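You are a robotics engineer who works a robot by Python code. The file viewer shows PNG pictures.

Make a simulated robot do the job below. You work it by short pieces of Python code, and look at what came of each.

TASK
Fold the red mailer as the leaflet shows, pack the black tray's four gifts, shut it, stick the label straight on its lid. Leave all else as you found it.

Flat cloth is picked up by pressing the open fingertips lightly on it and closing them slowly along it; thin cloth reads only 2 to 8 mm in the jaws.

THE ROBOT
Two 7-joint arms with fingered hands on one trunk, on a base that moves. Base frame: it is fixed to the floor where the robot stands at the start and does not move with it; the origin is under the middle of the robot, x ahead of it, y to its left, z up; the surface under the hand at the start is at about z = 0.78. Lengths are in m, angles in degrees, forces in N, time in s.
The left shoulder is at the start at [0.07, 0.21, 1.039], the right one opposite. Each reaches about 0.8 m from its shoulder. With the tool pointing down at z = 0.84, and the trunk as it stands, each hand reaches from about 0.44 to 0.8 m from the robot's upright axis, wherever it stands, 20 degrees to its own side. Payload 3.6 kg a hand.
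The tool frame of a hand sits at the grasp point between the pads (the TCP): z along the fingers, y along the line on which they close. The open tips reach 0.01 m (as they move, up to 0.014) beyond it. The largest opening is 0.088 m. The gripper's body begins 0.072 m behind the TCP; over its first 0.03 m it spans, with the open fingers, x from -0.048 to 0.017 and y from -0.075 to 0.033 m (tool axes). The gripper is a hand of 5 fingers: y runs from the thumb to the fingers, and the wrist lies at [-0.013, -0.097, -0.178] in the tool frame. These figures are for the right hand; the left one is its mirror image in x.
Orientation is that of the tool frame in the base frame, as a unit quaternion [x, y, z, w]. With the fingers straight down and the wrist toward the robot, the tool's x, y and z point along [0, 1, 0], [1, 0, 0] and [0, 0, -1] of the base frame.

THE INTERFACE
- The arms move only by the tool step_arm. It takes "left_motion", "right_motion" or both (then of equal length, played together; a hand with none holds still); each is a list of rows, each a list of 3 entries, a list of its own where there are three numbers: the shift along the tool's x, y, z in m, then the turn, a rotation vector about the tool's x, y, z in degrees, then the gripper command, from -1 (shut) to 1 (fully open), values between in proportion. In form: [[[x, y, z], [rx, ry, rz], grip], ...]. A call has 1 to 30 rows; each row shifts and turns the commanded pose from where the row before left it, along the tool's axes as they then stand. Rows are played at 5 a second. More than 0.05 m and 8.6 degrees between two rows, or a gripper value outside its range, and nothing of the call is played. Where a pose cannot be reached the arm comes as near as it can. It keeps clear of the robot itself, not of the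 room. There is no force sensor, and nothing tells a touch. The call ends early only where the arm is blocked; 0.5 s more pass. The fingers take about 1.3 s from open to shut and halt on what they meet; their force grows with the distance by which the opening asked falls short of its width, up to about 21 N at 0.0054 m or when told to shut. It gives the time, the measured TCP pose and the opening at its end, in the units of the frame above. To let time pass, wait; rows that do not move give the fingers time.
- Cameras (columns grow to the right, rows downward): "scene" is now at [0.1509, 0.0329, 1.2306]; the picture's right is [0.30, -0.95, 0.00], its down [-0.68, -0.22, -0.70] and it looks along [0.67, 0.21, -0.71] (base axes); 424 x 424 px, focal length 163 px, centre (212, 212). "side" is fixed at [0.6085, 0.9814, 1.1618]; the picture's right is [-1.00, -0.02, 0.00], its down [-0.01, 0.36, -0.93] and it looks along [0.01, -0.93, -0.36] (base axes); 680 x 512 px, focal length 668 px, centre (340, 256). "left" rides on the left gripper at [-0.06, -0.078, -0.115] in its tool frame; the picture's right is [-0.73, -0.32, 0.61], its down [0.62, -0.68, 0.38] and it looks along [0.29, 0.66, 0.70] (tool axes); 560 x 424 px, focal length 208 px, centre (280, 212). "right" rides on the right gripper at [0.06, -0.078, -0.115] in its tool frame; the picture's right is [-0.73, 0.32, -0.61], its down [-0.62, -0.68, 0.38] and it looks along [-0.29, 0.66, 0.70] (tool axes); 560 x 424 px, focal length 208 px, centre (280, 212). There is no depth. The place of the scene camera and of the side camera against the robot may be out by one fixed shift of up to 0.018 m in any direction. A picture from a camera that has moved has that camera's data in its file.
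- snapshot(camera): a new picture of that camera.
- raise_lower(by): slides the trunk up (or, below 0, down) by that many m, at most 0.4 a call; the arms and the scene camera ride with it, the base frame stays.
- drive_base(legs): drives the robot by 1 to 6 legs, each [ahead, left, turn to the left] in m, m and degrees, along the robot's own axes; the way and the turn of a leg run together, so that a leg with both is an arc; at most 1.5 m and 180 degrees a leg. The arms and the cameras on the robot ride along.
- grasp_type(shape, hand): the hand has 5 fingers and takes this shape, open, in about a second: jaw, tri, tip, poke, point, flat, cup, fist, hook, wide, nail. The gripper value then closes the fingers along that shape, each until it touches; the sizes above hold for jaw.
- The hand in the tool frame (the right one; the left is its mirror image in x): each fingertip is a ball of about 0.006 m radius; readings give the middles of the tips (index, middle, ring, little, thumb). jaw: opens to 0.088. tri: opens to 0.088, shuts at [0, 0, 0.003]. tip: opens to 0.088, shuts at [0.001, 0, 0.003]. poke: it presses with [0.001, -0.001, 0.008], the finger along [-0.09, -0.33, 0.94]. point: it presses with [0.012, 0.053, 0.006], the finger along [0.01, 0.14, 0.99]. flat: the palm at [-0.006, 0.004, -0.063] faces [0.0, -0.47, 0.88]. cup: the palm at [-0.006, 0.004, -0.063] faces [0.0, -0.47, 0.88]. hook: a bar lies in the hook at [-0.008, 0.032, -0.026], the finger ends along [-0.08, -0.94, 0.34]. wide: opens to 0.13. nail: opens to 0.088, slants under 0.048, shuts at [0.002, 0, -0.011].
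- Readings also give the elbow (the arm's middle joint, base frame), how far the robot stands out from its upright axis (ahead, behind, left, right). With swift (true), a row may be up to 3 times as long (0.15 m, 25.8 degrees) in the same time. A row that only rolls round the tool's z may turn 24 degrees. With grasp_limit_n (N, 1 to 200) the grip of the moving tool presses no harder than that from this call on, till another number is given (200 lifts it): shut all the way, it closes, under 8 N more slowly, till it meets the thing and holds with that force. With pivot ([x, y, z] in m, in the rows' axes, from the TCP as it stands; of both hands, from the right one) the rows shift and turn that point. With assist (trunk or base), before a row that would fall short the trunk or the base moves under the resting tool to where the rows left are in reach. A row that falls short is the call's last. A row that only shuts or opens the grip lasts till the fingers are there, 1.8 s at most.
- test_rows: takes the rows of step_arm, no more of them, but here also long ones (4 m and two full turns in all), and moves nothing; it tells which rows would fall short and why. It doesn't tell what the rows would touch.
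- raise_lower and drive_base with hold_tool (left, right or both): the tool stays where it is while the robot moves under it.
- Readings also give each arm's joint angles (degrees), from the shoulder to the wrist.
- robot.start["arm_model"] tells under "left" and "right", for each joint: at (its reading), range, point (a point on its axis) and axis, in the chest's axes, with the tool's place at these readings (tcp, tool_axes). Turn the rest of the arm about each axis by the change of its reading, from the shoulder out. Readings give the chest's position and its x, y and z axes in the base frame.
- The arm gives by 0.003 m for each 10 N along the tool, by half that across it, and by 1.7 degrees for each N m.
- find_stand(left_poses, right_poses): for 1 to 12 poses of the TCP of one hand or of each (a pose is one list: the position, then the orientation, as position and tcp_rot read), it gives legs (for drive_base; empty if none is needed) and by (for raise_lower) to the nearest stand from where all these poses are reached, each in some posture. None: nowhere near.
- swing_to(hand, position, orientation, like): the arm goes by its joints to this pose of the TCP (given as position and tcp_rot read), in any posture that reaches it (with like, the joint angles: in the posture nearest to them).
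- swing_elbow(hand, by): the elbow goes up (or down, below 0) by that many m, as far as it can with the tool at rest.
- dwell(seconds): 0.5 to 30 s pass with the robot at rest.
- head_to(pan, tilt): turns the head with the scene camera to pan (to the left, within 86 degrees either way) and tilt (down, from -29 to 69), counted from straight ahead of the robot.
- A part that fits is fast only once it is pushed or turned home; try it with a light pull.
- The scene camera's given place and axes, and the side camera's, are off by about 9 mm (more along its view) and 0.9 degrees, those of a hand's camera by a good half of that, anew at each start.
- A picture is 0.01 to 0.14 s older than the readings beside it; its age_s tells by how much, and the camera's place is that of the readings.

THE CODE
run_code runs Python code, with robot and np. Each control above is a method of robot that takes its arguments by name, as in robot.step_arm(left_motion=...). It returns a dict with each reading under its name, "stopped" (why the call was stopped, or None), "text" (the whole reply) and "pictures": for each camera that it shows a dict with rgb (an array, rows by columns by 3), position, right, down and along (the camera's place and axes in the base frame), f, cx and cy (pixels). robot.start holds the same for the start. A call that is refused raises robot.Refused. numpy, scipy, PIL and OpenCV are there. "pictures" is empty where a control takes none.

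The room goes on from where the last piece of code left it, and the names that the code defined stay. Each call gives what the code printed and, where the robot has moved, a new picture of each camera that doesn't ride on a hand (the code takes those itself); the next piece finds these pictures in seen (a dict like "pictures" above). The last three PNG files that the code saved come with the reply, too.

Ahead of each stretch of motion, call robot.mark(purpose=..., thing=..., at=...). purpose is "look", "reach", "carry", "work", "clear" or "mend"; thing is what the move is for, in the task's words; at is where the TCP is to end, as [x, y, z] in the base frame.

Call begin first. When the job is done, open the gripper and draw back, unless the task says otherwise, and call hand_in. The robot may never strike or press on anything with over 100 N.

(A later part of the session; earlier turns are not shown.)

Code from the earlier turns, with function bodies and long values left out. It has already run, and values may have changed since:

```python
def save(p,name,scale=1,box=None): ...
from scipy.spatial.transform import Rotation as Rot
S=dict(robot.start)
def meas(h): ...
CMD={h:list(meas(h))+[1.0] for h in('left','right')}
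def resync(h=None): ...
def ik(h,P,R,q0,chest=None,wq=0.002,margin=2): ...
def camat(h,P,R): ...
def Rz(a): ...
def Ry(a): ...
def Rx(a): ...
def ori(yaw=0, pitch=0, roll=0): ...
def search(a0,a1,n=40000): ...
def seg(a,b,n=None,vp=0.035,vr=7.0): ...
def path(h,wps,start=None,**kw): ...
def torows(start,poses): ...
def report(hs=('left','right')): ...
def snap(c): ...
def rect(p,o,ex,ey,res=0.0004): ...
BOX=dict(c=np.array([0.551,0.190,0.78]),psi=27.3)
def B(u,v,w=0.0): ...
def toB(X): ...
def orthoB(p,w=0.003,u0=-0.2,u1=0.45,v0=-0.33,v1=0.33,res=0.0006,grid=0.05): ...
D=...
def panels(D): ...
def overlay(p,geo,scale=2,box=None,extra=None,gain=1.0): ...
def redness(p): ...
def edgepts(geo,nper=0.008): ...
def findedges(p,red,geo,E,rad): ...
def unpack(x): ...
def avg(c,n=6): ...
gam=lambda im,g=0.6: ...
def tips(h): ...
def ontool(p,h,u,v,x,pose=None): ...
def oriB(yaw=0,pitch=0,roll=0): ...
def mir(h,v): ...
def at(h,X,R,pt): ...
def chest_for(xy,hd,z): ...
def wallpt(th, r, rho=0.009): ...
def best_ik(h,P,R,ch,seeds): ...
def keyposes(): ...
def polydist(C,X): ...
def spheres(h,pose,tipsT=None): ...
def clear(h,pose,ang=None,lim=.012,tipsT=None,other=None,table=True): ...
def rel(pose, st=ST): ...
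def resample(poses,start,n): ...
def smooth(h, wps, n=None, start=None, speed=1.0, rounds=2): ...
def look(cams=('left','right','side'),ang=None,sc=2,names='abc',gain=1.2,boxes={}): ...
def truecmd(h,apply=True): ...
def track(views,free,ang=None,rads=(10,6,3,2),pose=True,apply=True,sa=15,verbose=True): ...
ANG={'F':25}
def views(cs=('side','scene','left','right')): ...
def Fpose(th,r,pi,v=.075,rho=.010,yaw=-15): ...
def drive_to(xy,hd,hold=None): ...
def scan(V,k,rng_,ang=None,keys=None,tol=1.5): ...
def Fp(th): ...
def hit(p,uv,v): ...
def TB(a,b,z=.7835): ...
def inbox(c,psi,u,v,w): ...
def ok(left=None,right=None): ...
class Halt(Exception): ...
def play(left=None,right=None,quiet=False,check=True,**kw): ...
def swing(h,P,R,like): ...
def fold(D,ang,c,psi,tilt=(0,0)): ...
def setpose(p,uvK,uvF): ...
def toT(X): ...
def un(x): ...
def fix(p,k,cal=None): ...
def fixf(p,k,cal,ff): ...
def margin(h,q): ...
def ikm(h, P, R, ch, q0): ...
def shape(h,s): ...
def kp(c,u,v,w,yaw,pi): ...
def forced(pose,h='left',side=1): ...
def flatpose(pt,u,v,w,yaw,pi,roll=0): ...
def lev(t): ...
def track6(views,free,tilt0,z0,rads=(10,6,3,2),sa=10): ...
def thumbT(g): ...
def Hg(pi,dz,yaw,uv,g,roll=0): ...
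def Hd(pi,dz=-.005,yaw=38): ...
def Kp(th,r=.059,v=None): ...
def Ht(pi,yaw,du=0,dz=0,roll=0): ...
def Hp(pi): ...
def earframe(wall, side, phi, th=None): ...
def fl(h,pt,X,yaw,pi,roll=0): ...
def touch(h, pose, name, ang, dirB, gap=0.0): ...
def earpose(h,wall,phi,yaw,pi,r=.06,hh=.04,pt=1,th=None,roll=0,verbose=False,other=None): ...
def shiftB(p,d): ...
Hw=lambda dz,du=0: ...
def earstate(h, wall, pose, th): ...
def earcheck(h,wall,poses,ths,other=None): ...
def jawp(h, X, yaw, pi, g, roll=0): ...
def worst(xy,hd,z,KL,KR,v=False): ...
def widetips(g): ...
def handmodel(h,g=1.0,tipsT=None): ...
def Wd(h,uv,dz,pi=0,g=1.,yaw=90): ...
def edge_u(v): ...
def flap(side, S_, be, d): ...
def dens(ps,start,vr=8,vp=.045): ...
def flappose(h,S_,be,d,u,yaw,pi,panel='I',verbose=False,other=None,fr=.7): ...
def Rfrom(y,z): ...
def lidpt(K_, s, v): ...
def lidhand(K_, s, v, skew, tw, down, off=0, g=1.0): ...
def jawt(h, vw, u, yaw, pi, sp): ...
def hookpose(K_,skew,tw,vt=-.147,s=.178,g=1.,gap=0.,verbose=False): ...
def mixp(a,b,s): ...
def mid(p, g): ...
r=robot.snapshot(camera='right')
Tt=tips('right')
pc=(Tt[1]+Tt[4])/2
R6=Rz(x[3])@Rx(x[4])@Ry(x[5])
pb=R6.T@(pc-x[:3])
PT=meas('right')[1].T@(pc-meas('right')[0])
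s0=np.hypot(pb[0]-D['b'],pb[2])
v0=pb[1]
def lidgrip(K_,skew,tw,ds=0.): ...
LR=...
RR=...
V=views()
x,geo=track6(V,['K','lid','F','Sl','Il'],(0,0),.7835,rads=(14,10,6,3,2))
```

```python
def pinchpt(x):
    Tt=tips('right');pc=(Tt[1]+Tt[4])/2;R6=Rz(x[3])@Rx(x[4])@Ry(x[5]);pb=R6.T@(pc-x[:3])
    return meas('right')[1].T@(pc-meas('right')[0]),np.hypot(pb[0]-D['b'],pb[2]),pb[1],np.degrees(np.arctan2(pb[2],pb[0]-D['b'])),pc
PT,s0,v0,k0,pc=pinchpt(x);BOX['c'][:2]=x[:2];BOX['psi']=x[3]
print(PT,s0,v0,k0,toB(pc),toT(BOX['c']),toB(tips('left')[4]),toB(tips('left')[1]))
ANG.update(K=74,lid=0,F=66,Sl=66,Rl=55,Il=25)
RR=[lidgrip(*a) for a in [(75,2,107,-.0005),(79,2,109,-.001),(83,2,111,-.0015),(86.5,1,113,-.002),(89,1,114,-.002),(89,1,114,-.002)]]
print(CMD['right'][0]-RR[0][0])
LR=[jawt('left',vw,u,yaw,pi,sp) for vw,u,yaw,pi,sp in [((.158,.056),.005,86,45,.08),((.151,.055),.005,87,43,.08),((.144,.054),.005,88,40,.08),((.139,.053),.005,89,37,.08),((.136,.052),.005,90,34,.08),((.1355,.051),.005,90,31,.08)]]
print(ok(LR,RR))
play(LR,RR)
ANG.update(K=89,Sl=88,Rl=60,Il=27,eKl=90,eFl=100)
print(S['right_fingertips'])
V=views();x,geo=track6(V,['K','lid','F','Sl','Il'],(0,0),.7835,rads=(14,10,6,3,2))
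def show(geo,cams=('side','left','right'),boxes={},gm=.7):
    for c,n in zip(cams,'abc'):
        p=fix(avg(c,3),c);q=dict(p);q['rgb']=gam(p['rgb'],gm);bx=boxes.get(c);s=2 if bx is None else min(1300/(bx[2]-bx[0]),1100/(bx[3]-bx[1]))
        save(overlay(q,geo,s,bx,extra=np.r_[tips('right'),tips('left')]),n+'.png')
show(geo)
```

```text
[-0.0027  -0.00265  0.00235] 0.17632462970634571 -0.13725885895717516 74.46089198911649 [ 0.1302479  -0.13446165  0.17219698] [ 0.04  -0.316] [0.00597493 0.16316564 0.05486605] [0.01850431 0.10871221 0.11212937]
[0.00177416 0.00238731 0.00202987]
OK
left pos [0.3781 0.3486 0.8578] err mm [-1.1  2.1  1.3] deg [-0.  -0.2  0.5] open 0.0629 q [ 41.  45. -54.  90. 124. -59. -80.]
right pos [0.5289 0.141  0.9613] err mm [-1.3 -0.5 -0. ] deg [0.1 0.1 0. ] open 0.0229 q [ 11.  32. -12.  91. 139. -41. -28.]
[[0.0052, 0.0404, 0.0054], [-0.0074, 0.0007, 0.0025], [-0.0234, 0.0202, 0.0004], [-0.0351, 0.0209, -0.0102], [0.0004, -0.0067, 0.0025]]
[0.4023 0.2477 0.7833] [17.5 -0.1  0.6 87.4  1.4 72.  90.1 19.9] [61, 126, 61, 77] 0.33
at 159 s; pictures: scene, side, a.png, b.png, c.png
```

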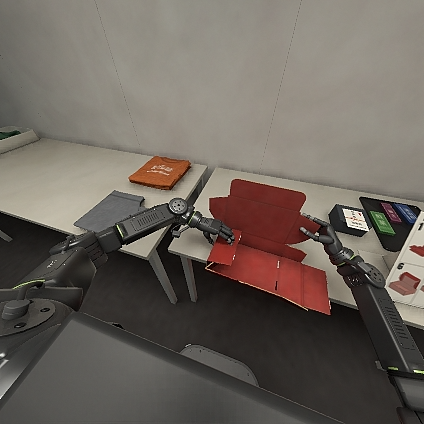

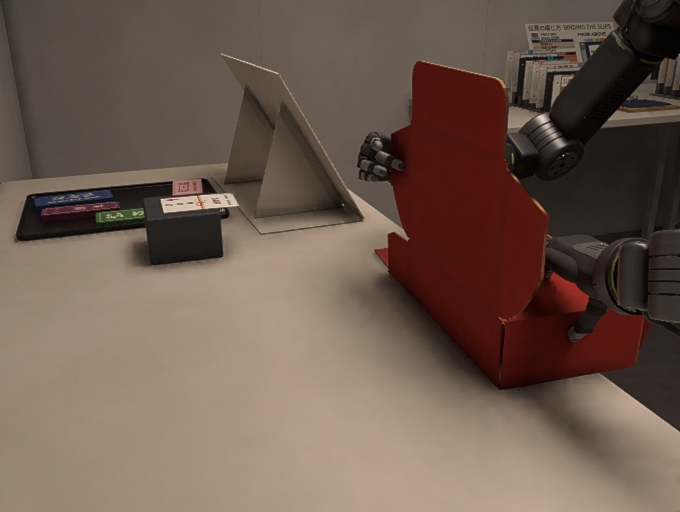

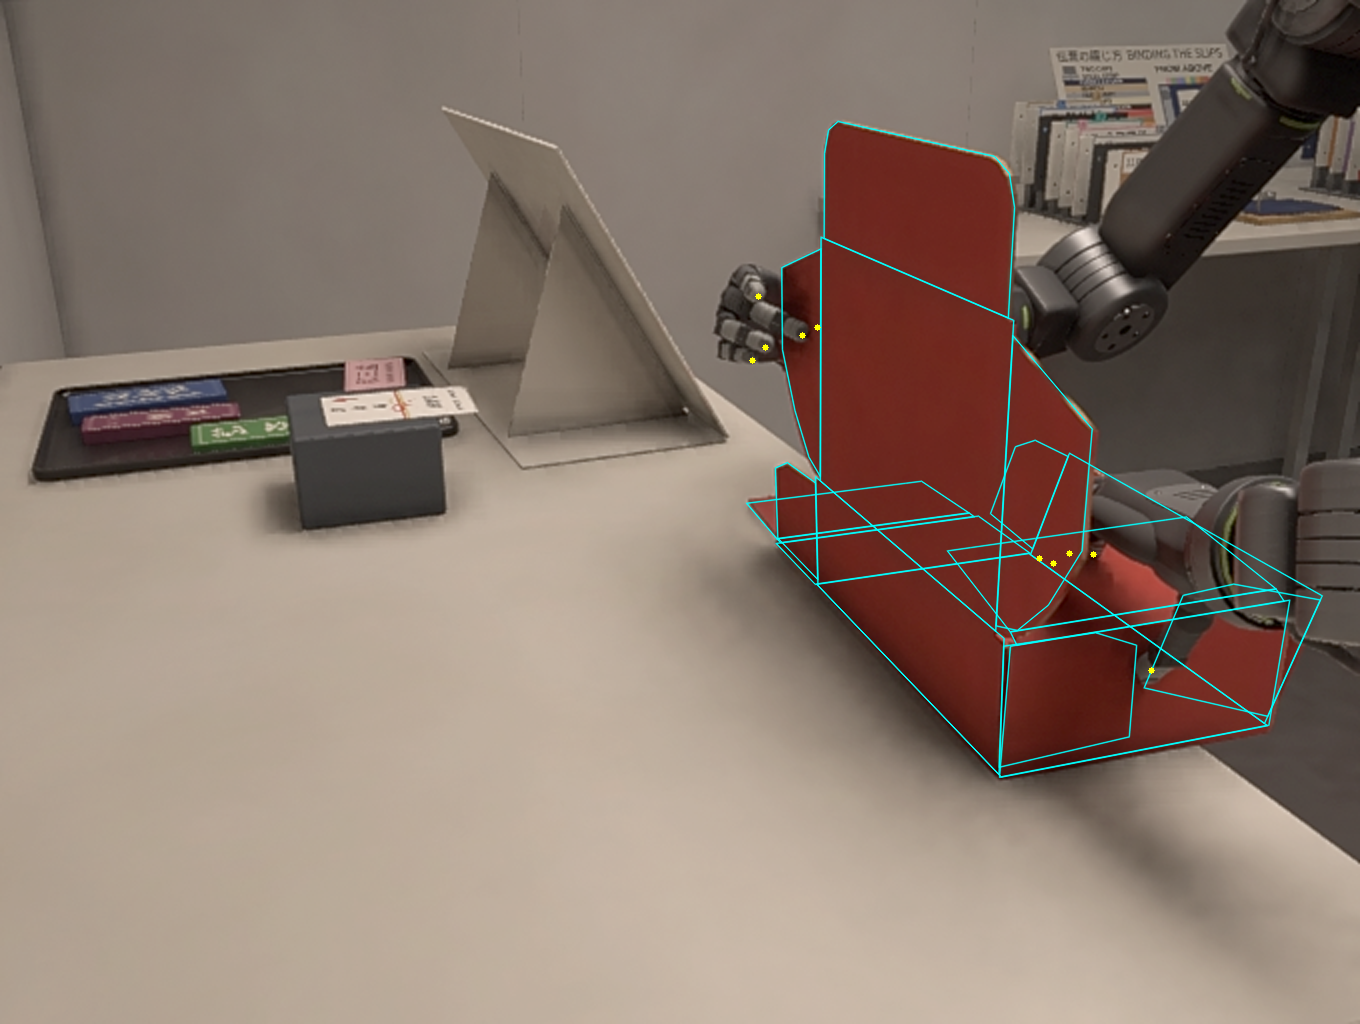

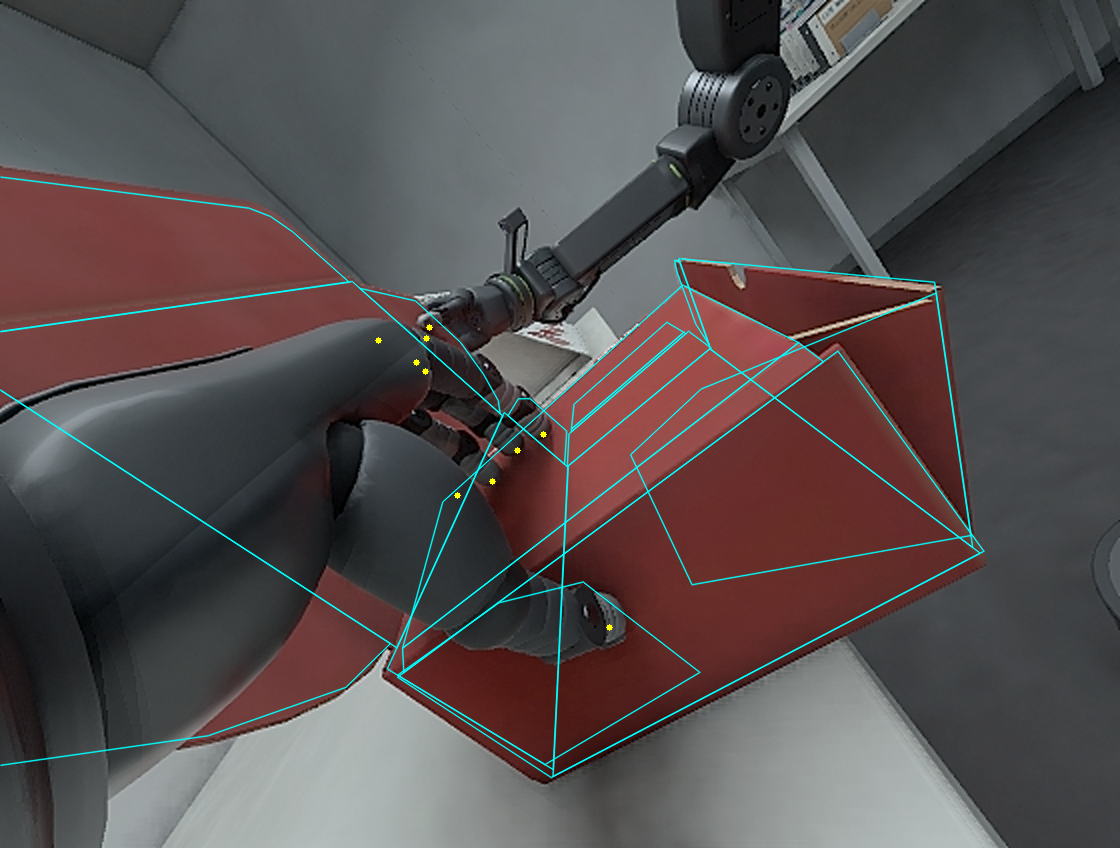

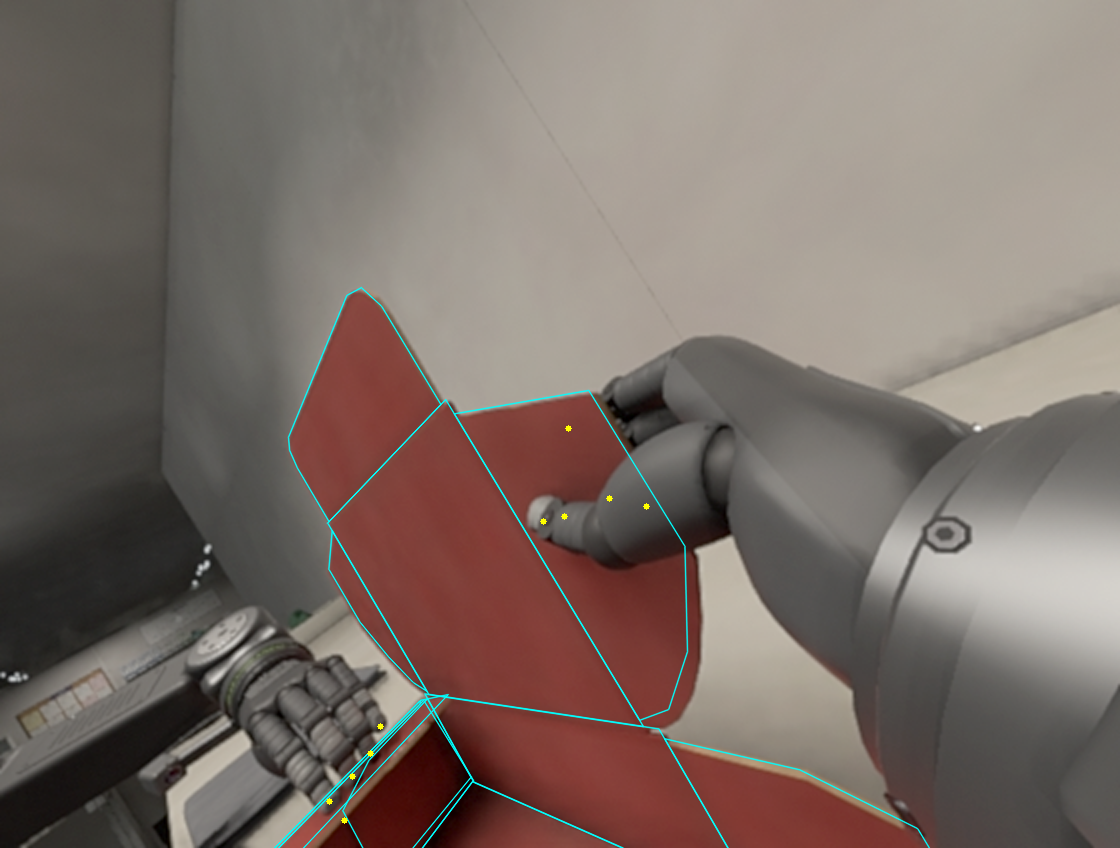

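```python
print(S['left_fingertips'])
PT,s0,v0,k0,pc=pinchpt(x);BOX['c'][:2]=x[:2];BOX['psi']=x[3]
ANG.update(K=87.5,lid=1,F=72,Sl=90,Rl=60,Il=20)
print(k0,[toB(t).round(4) for t in tips('left')])
u_=toB(tips('left')[4])[0]
LR=[jawt('left',vw,u_,yaw,pi,sp) for vw,u_,yaw,pi,sp in [((.1355,.050),u_,90,28,.079),((.1355,.049),u_,90,25,.078),((.1355,.049),u_,90,25,.078)]]
Hr=lidgrip(89,1,114,-.001)
play(LR,[Hr])
print(S['left_fingertips'],[toB(t).round(4) for t in tips('left')])
V=views();x,geo=track6(V,['K','lid','F','Sl','Il'],(0,0),.7835,rads=(14,10,6,3,2))
show(geo,('scene','left','right'),{'scene':(170,170,350,320)})
```

```text
[[-0.0051, 0.0375, 0.0027], [0.0088, 0.0405, 0.0029], [0.0231, 0.0333, -0.0005], [0.0354, 0.0325, -0.0087], [-0.0005, -0.0373, 0.0017]]
88.72229737625722 [array([0.0026, 0.07  , 0.0913]), array([0.0165, 0.0675, 0.0927]), array([0.0307, 0.0756, 0.092 ]), array([0.0429, 0.0807, 0.0986]), array([0.0064, 0.1346, 0.0536])]
left pos [0.3783 0.349  0.8575] err mm [0.1 3.4 7.1] deg [-0.9 -0.7  0.6] open 0.0657 q [ 44.  45. -56.  91. 118. -59. -75.]
right pos [0.5257 0.1395 0.9633] err mm [-0.7 -0.5  2.1] deg [0.1 0.1 0.3] open 0.0216 q [ 10.  32. -12.  92. 139. -41. -28.]
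[[-0.0058, 0.0405, 0.0027], [0.0095, 0.0421, 0.0024], [0.0232, 0.0391, 0.0], [0.0357, 0.0372, -0.0106], [-0.0004, -0.0389, 0.0022]] [array([0.0021, 0.0662, 0.0893]), array([0.0174, 0.0651, 0.0904]), array([0.0311, 0.069 , 0.0913]), array([0.0434, 0.0755, 0.1001]), array([0.007 , 0.1378, 0.0549])]
[0.4015 0.2478 0.7836] [17.5 -0.   0.9 87.3  3.6 73.6 90.  23.2] [60, 129, 98, 75] 0.33
at 160 s; pictures: scene, side, a.png, b.png, c.png
```

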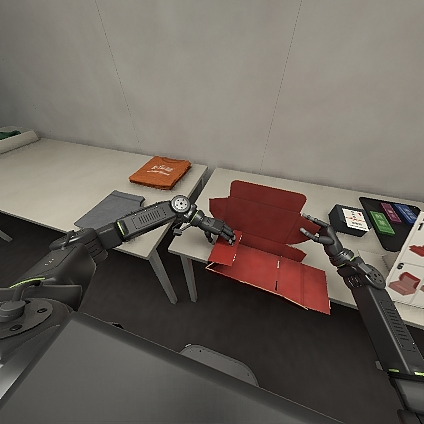

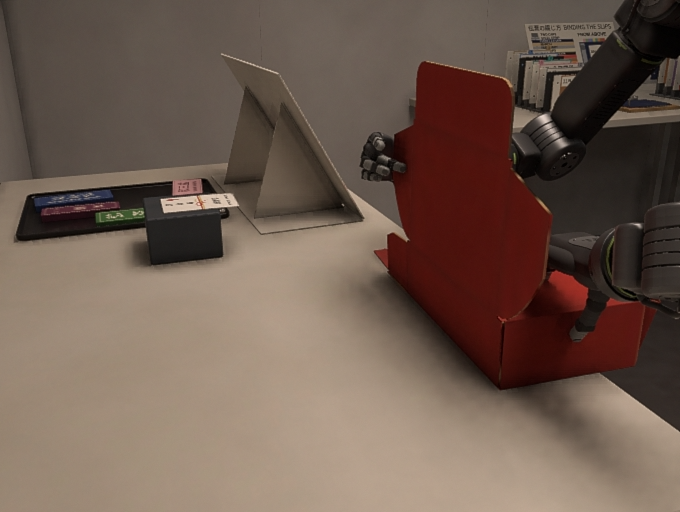

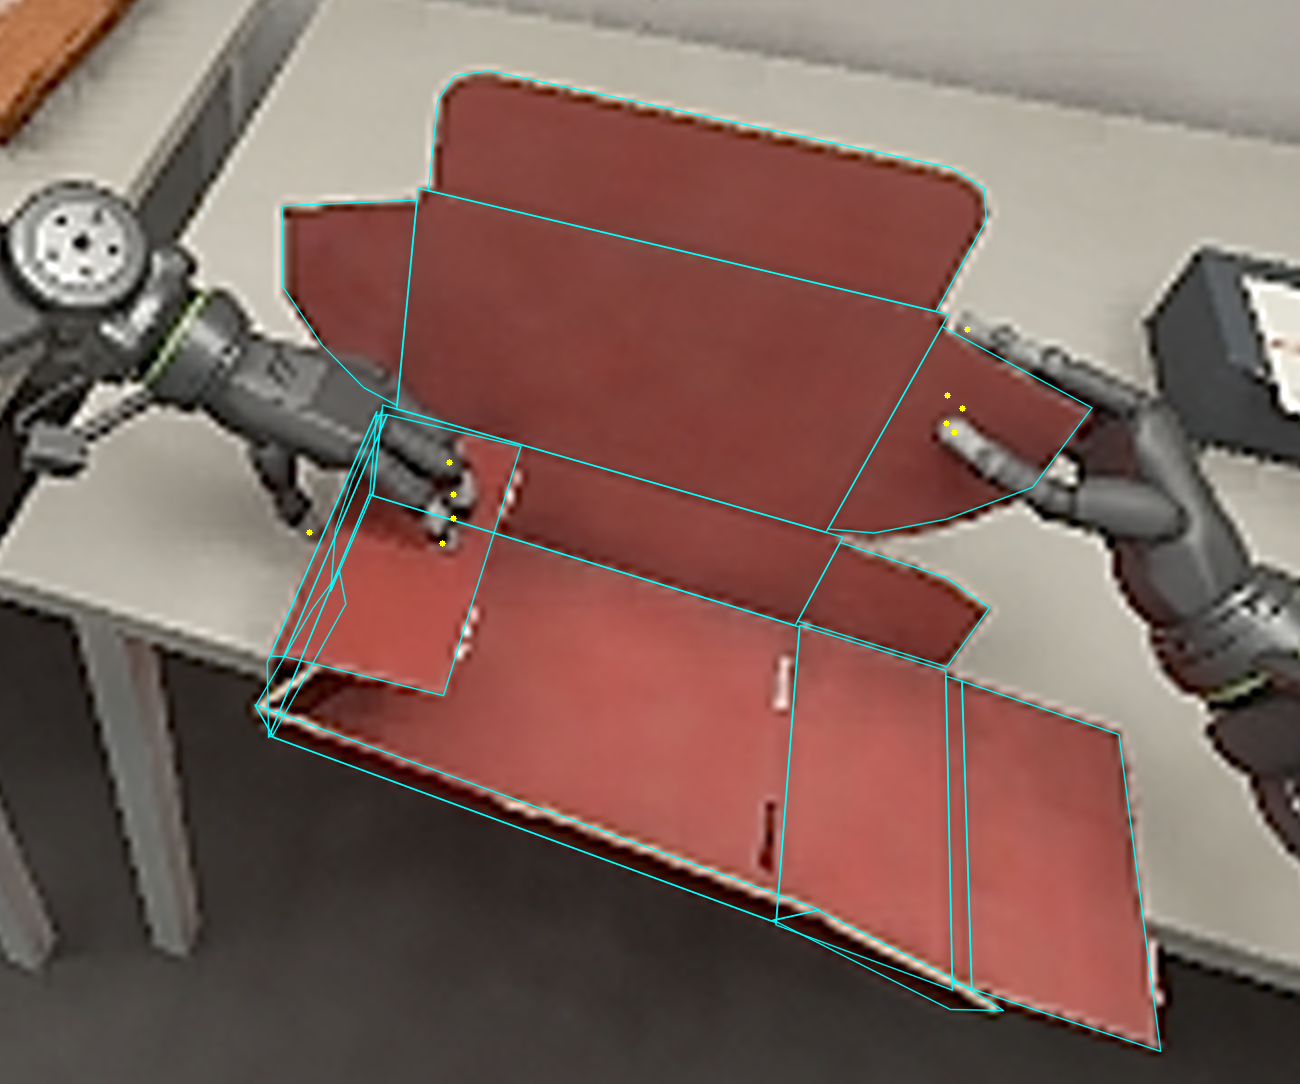

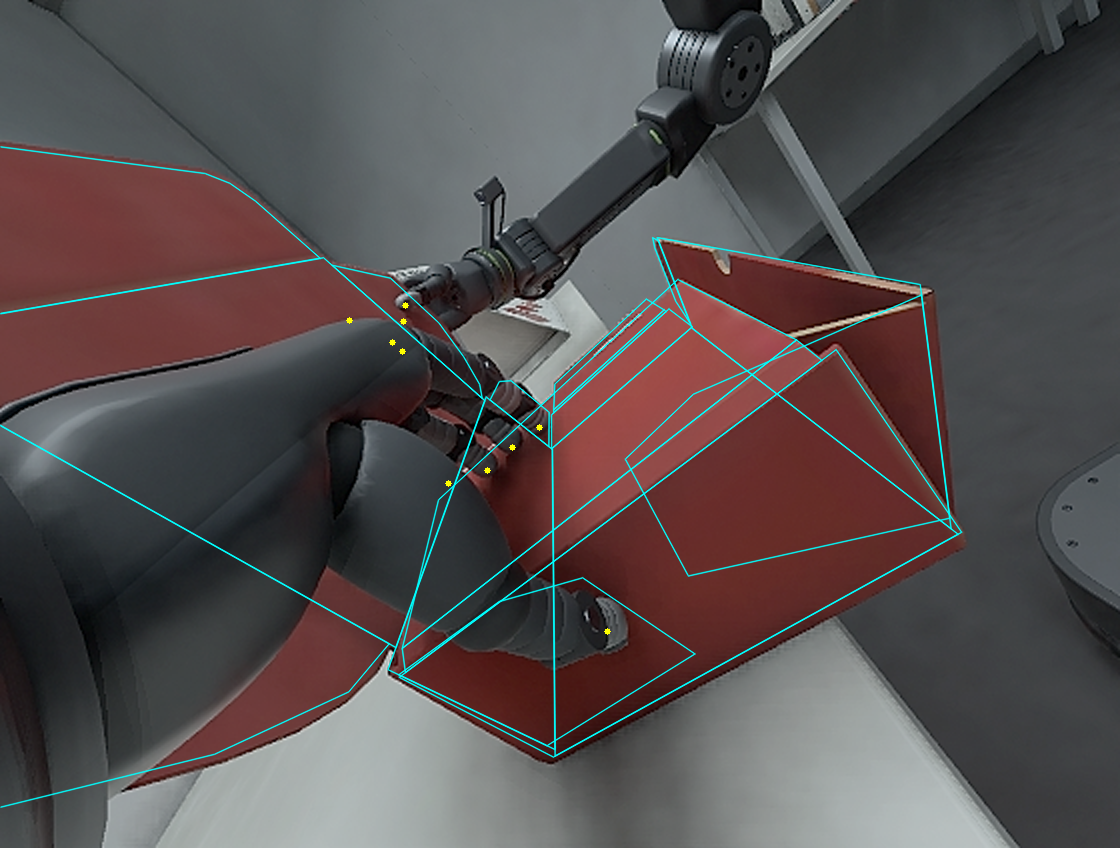

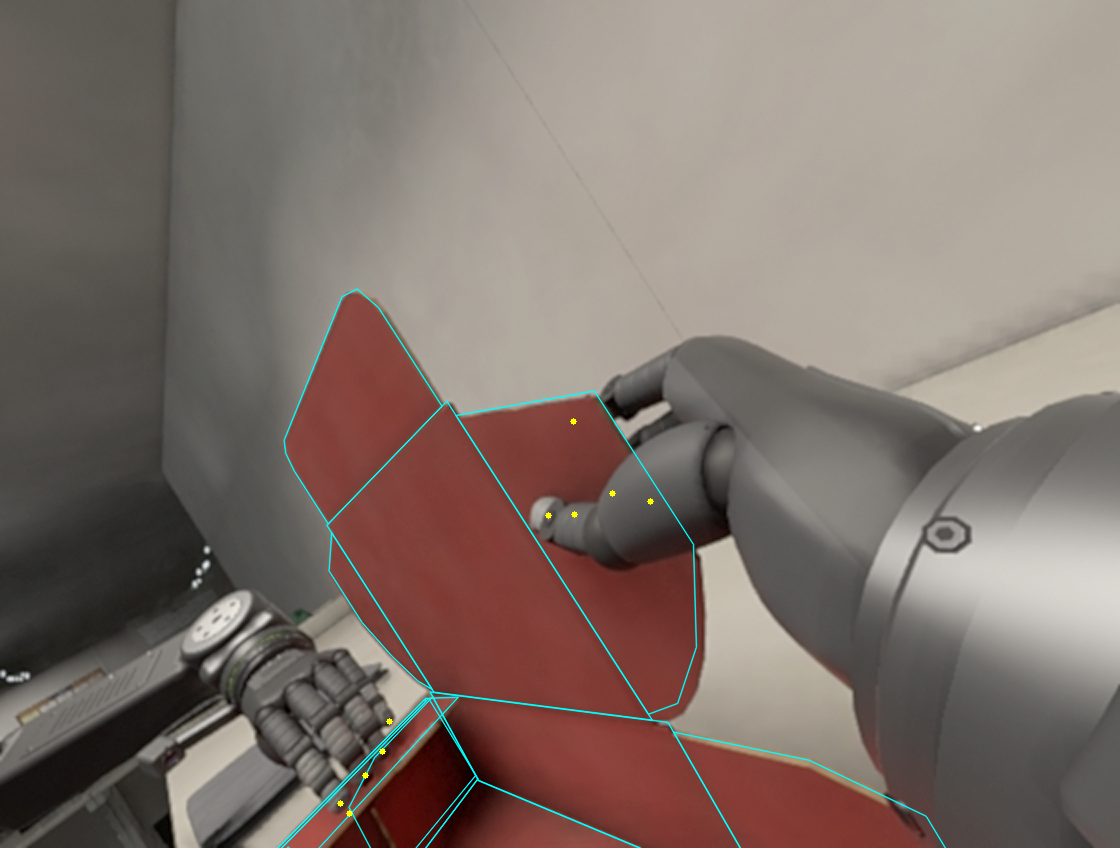

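```python
BOX['c'][:2]=x[:2];BOX['psi']=x[3];ANG.update(K=87.5,lid=1,F=72,Sl=90,Rl=60,Il=22,eFl=112)
Le=jawt('left',(.1348,.051),u_,90,30,.078)
def shake(X,skew,tw,down,g):
    p=lidhand(90,0,0,skew,tw,down,g=g);return (B(*X),p[1],g)
def Fpush(F_,v=.03,w=.052,skew=28,tw=92,down=12,g=-.6,gap=0.,verbose=False):
    p=shake((-.14,v,w),skew,tw,down,g);a=dict(ANG,F=F_);p,nm,s,c=touch('right',p,'F',a,[1,0,0],gap)
    if verbose:
        q,e=ikm('right',p[0],p[1],None,np.array(S['right_joint angles'],float));print(F_,nm,toB(c).round(3),toB(p[0]).round(3),clear('right',p,a,lim=.015,other=Le),q.round(),round(e,1))
    return p
for F_ in (70,80,90): Fpush(F_,verbose=True)
P,R,_=CMD['right']
o1=(P,R,-.35);o2=shiftB((P,R,-.35),[.004,-.03,0]);o3=shiftB((P,R,-.4),[.0,-.075,0])
F0=Fpush(70,gap=.012)
w1=shake((-.03,-.215,.165),12,105,4,-.6);w2=shake((-.15,-.10,.135),22,97,9,-.6);w3=shiftB(F0,[-.015,-.01,.02])
RP=[o1,o1,o2]+smooth('right',[o3,w1,w2,w3,F0],start=o2)
for p in RP[2:]: print(toB(p[0]).round(3),clear('right',p,dict(ANG,K=84),lim=.02))
print(ok([Le],RP+[Fpush(80),Fpush(90)]))
```

```text
70 i [-0.115  0.008  0.063] [-0.136  0.03   0.052] ['F~i 1'] [-32.  13. -38. 119.  78.  19.  -9.] 0.0
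80 m [-0.102 -0.017  0.054] [-0.125  0.03   0.052] ['F~m 1'] [-29.  14. -40. 118.  84.  20. -13.] 0.0
90 m [-0.091  0.005  0.049] [-0.116  0.03   0.052] ['F~m 1'] [-28.  13. -39. 118.  86.  19. -14.] 0.0
[ 0.091 -0.17   0.178] ['Dr~it 5']
[ 0.083 -0.208  0.177] ['Dr~it 16']
[ 0.044 -0.215  0.173] []
[ 0.005 -0.215  0.169] []
[-0.032 -0.203  0.163] []
[-0.064 -0.182  0.156] []
[-0.092 -0.155  0.149] []
[-0.119 -0.128  0.142] []
[-0.141 -0.097  0.131] []
[-0.154 -0.063  0.115] []
[-0.158 -0.028  0.097] []
[-0.161  0.006  0.078] []
[-0.149  0.03   0.052] ['F~i 15']
right hand would fall short: row 14, 15 (row 14: the arm would meet the robot's body; short by 0.006 m and 0.0 degrees; another posture of the arm reaches the last pose; with assist the robot looks for a place from which the rows
at 160 s; pictures: scene, side
```

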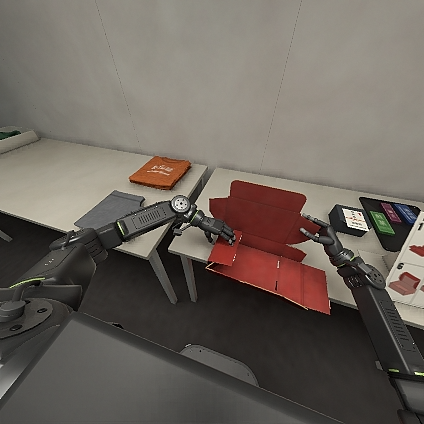

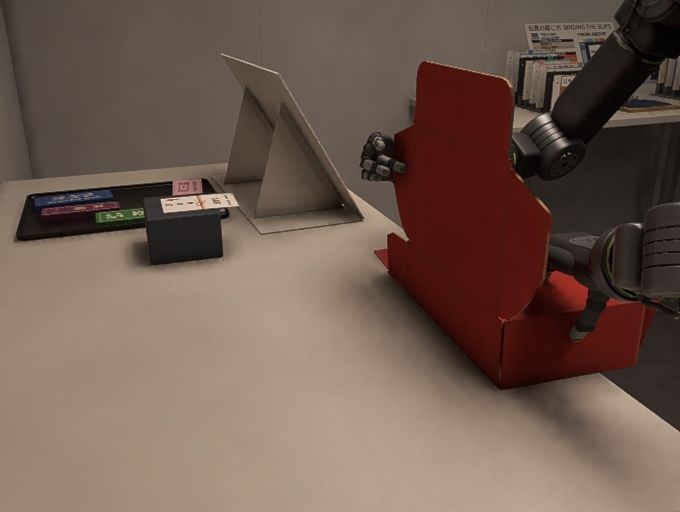

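```python
for skew,tw,down,w in [(10,92,40,.04),(0,92,45,.04),(15,90,55,.035),(-5,92,25,.045),(20,80,40,.04)]:
    print('---',skew,tw,down)
    kw=dict(v=.085,w=w,skew=skew,tw=tw,down=down,g=-.8)
    Fp_=[Fpush(F_,verbose=F_!=80,**kw) for F_ in (70,80,90)];F0=shiftB(Fp_[0],[-.010,0,0])
    w1=shake((-.03,-.20,.165),skew*.3,105,down*.3,-.6);w2=shake((-.13,-.05,.135),skew*.7,(105+tw)/2,down*.7,-.8);w3=shiftB(F0,[-.008,-.02,.045])
    RP=[o1,o1,o2]+smooth('right',[o3,w1,w2,w3,F0],start=o2)
    print(len(RP),ok([Le],RP+Fp_))
```

```text
--- 10 92 40
70 m [-0.113  0.053  0.056] [-0.144  0.085  0.04 ] ['F~m 1'] [-30.   1. -39. 126. -18. -36.  57.] 0.0
90 m [-0.092  0.053  0.056] [-0.123  0.085  0.04 ] ['F~m 1'] [-26.   1. -38. 125. -15. -38.  57.] 0.0
16 right hand would fall short: row 11, 12, 13 (row 11: joint 4 at its end (1 is at the shoulder); short by 0.015 m and 2.0 degrees; another posture of the arm reaches the last pose; with assist the robot looks for a place from which
--- 0 92 45
70 m [-0.119  0.043  0.07 ] [-0.152  0.085  0.04 ] ['F~m 1'] [-25.   1. -39. 130.  -7. -52.  49.] 0.0
90 m [-0.092  0.059  0.055] [-0.128  0.085  0.04 ] ['F~m 1', 'Il~i 15'] [-20.   1. -37. 128.  -5. -54.  50.] 0.0
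16 right hand would fall short: row 11, 12, 13, 14 (row 11: joint 4 at its end (1 is at the shoulder); short by 0.02 m and 2.0 degrees; another posture of the arm reaches the last pose; with assist the robot looks for a place from wh
--- 15 90 55
70 m [-0.115  0.056  0.06 ] [-0.143  0.085  0.035] ['F~m 1'] [-24.   1. -49. 126. -40. -52.  66.] 0.0
90 m [-0.092  0.056  0.06 ] [-0.12   0.085  0.035] ['F~m 1'] [-19.   1. -47. 124. -36. -53.  66.] 0.0
16 right hand would fall short: row 10, 11, 12, 13, 14, 15 (row 10: joint 4 at its end (1 is at the shoulder); short by 0.019 m and 2.0 degrees; another posture of the arm reaches the last pose; with assist the robot looks for a plac
--- -5 92 25
70 m [-0.118  0.02   0.067] [-0.155  0.085  0.045] ['F~m 1'] [-28.   1. -27. 125.  32. -40.  28.] 0.0
90 m [-0.092  0.058  0.049] [-0.131  0.085  0.045] ['F~m 1'] [-23.   2. -27. 123.  33. -41.  30.] 0.0
16 OK
--- 20 80 40
70 i [-0.117  0.058  0.066] [-0.142  0.085  0.04 ] ['F~i 1'] [-13.  13. -56. 127. 144.  57. -85.] 0.0
90 m [-0.092  0.049  0.054] [-0.12   0.085  0.04 ] ['F~m 1'] [-22.   1. -43. 125. -28. -48.  75.] 0.0
16 right hand would fall short: row 11, 12, 13, 14 (row 11: joint 4 at its end (1 is at the shoulder); short by 0.035 m and 4.0 degrees; another posture of the arm reaches the last pose; with assist the robot looks for a place from w
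at 160 s; pictures: scene, side
```

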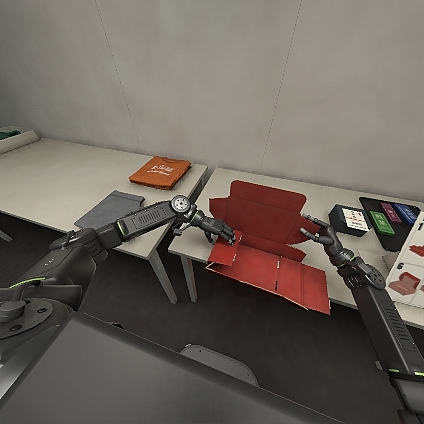

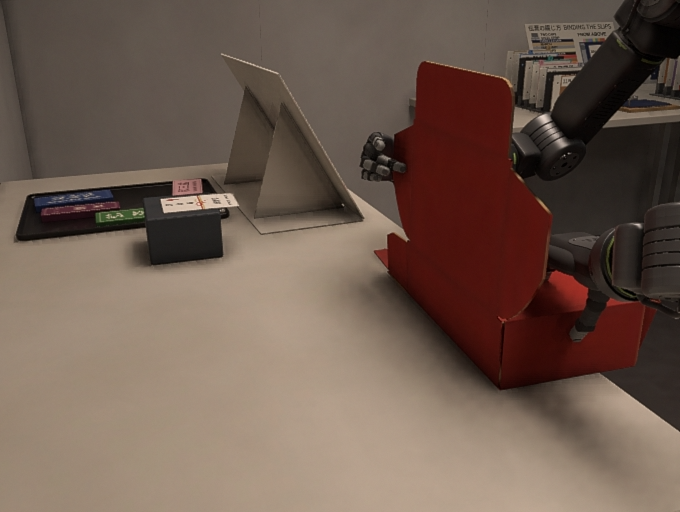

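```python
for skew,tw,down,w in [(6,92,20,.048),(0,92,22,.048),(-5,92,25,.045)]:
    kw=dict(v=.10,w=w,skew=skew,tw=tw,down=down,g=-.8)
    Fp_=[Fpush(F_,verbose=F_!=80,**kw) for F_ in (70,80,90)];F0=shiftB(Fp_[0],[-.008,0,0])
    w1=shake((-.03,-.20,.165),skew*.3,105,down*.3,-.6);w2=shake((-.135,-.05,.13),skew*.7,(105+tw)/2,down*.7,-.8);w3=shiftB(F0,[-.008,-.03,.035])
    RP=[o1,o1,o2]+smooth('right',[o3,w1,w2,w3,F0],start=o2)
    t=ok([Le],RP+Fp_);print(t)
    if t=='OK': break
assert t=='OK'
for p in RP[3:]:
    c=clear('right',p,dict(ANG,K=84),lim=.015,other=Le)
    if c: print(toB(p[0]).round(3),c)
robot.mark(purpose='reach',thing='front wall of the red mailer',at=F0[0].tolist())
play([Le],[tuple(CMD['right'])]+RP)
V=views();scan(V,'K',np.arange(60,95,1.),keys=['K','eKr','lid','T','Dl','Dr']);x,geo=track6(V,['K','lid','F','Sl','Il'],(0,0),.7835,rads=(14,10,6,3,2))
show(geo,('side','left','right'))
```

```text
70 i [-0.117  0.07   0.066] [-0.146  0.1    0.048] ['F~i 1'] [ -6.  24. -60. 120. 139.  29. -56.] 0.0
90 m [-0.092  0.067  0.052] [-0.126  0.1    0.048] ['F~m 1'] [  2.  26. -63. 119. 139.  32. -50.] 0.0
OK
[-0.137 -0.031  0.122] ['F~lt 15']
[-0.147  0.004  0.109] ['F~l 12']
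[-0.155  0.04   0.095] ['F~r 13']
[-0.159  0.074  0.076] ['F~m 11']
[-0.154  0.1    0.048] ['F~i 11']
left pos [0.3777 0.3474 0.8583] err mm [0.6 0.8 2.9] deg [-0.1 -0.4  0.1] open 0.0638 q [ 42.  45. -56.  90. 123. -59. -80.]
right pos [0.2256 0.2975 0.8318] err mm [0.8 0.6 0.3] deg [-0.  -0.2 -0. ] open 0.0142 q [ -1.  28. -66. 122. 133.  34. -47.]
scan K 85.0 123.0
[0.4024 0.2479 0.7835] [17.4 -0.   1.  84.5  3.2 73.8 91.8 20.9] [72, 123, 81, 29] 0.23
at 166 s; pictures: scene, side, a.png, b.png, c.png
```

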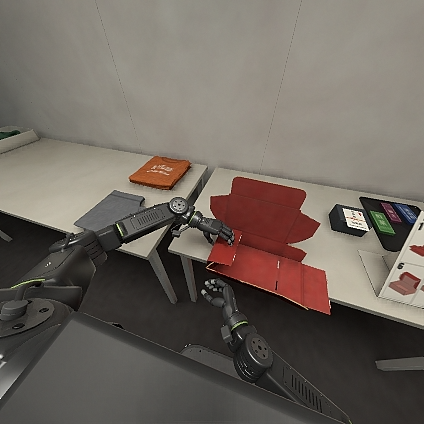

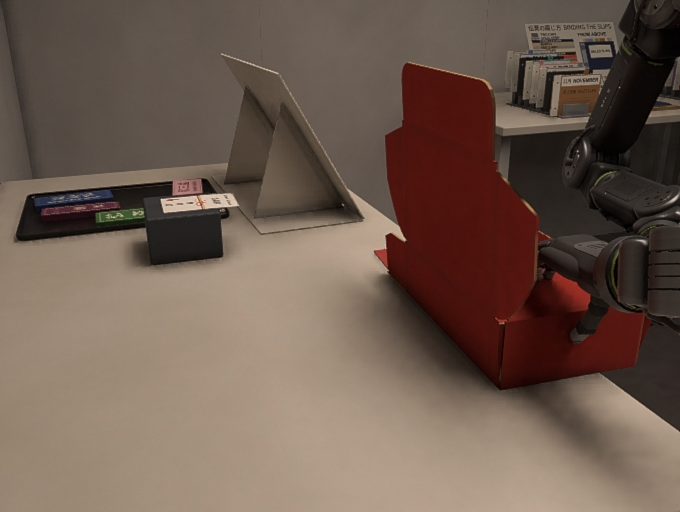

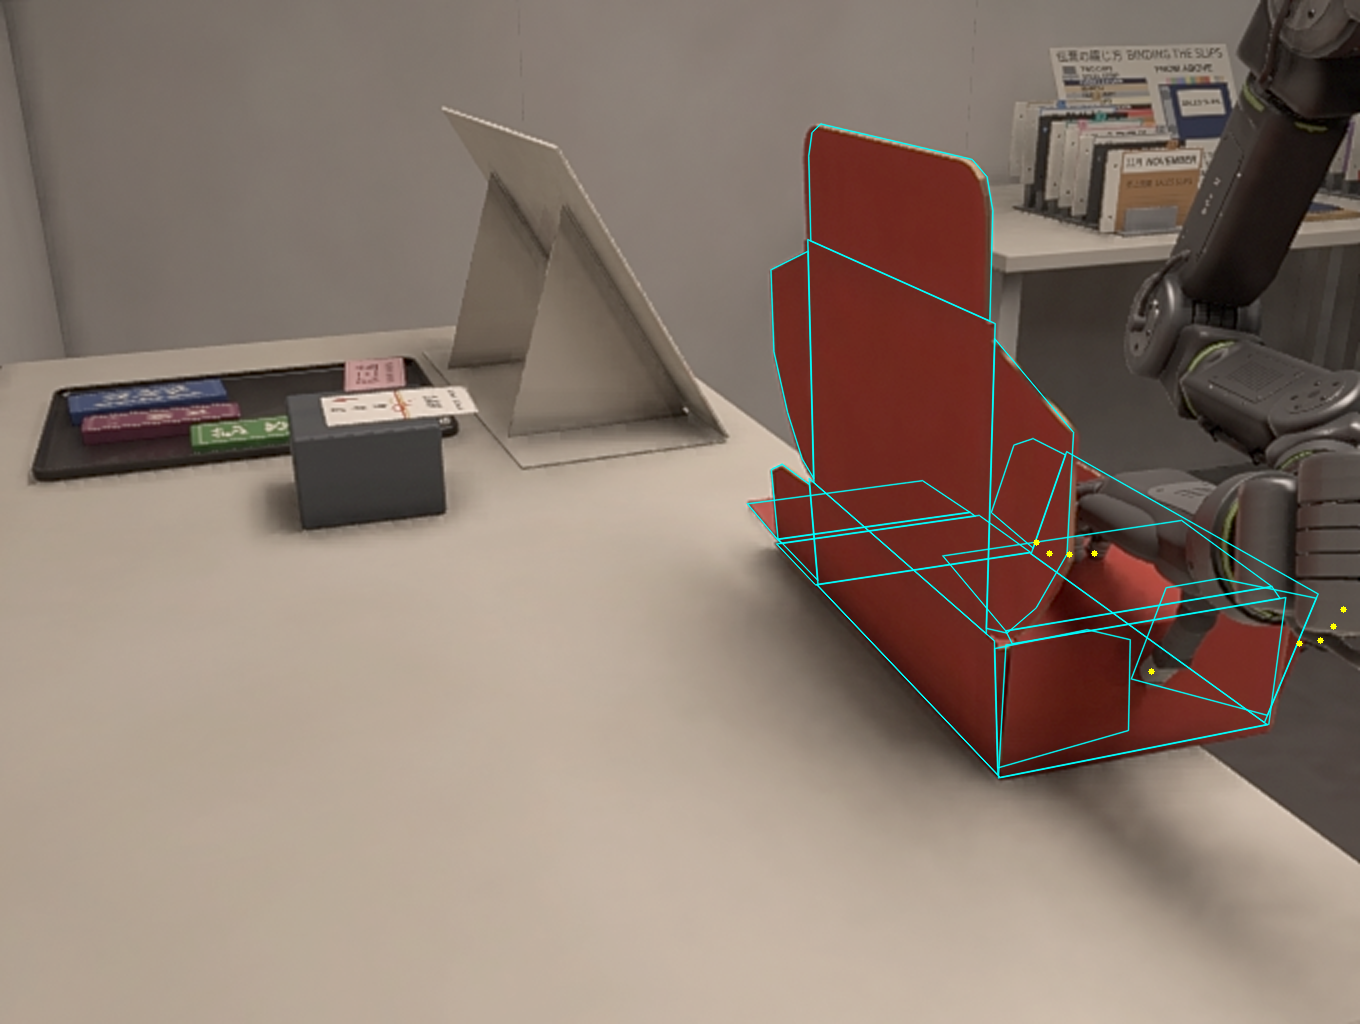

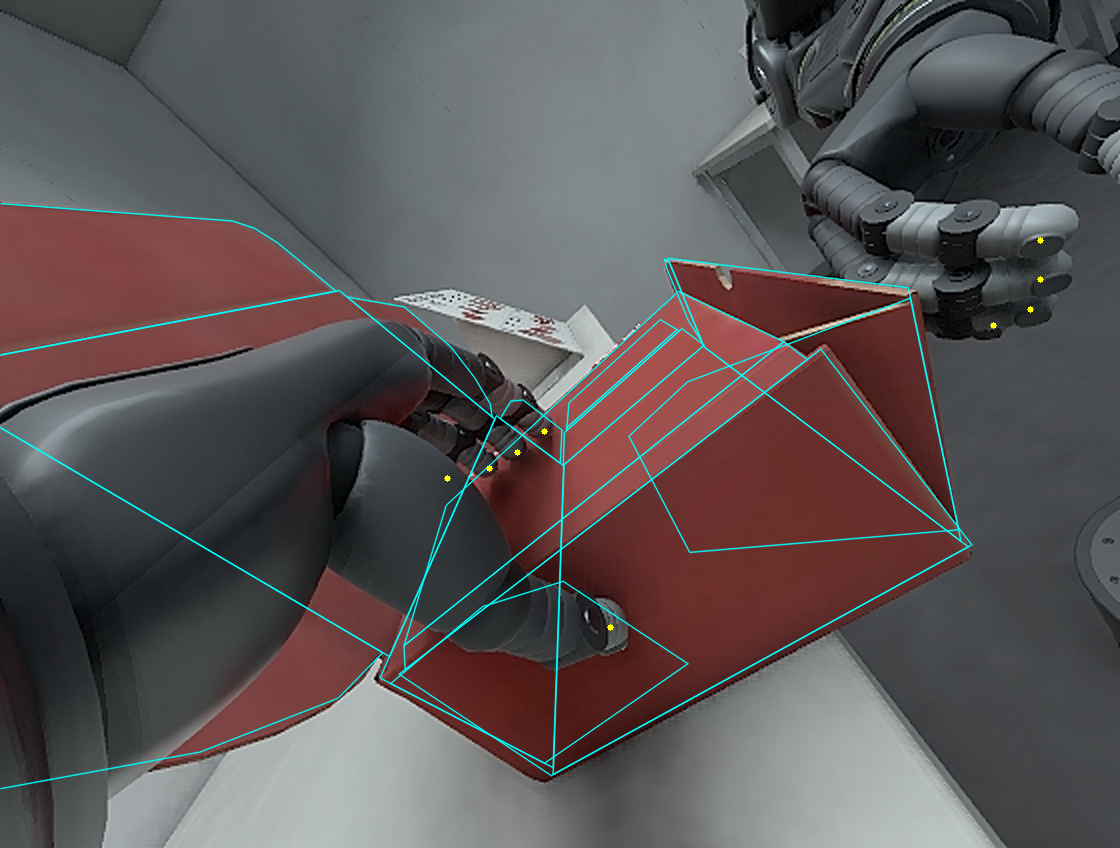

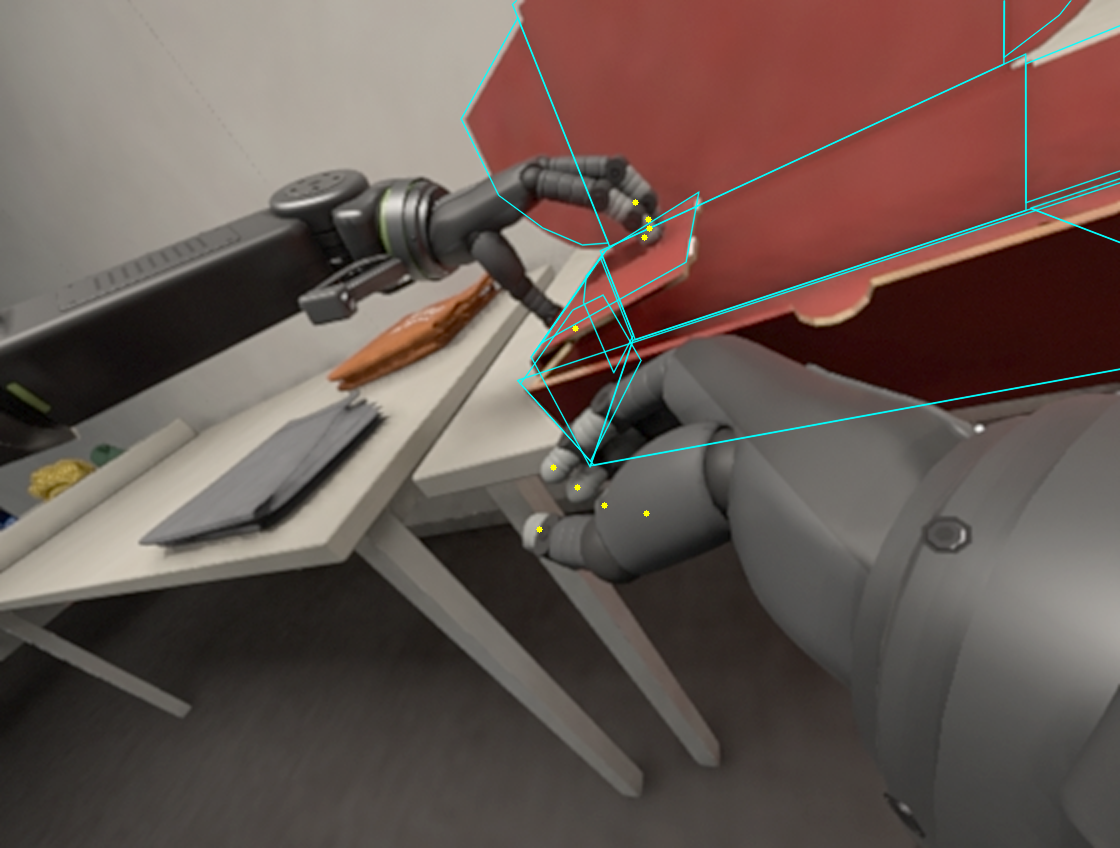

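```python
BOX['c'][:2]=x[:2];BOX['psi']=x[3];ANG.update(K=85,lid=2.5,F=73,Sl=91,Rl=60,Il=21)
RF=[Fpush(F_,**kw) for F_ in (71,75,79,83,86,88.5)]
Le2=jawt('left',(.1358,.051),u_,90,29.5,.078)
robot.mark(purpose='work',thing='front wall of the red mailer',at=RF[-1][0].tolist())
play([Le,Le,Le2],RF)
ANG.update(F=87,eFl=92)
V=views();x,geo=track6(V,['K','lid','F','Sl','Il'],(0,0),.7835,rads=(14,10,6,3,2))
show(geo,('scene','left','right'),{'scene':(170,170,350,320)})
```

```text
left pos [0.3784 0.3487 0.8552] err mm [0.4 1.1 0.1] deg [0.1 0.  0.4] open 0.0637 q [ 42.  45. -56.  89. 123. -59. -80.]
right pos [0.2524 0.3065 0.8314] err mm [ 1.   1.1 -0.1] deg [-0.  -0.2  0.1] open 0.0138 q [  2.  27. -65. 119. 138.  32. -48.]
[0.4043 0.248  0.782 ] [17.1 -0.3 -0.  83.3  3.3 82.5 90.5 23.9] [65, 124, 94, 31] 0.33
at 168 s; pictures: scene, side, a.png, b.png, c.png
```

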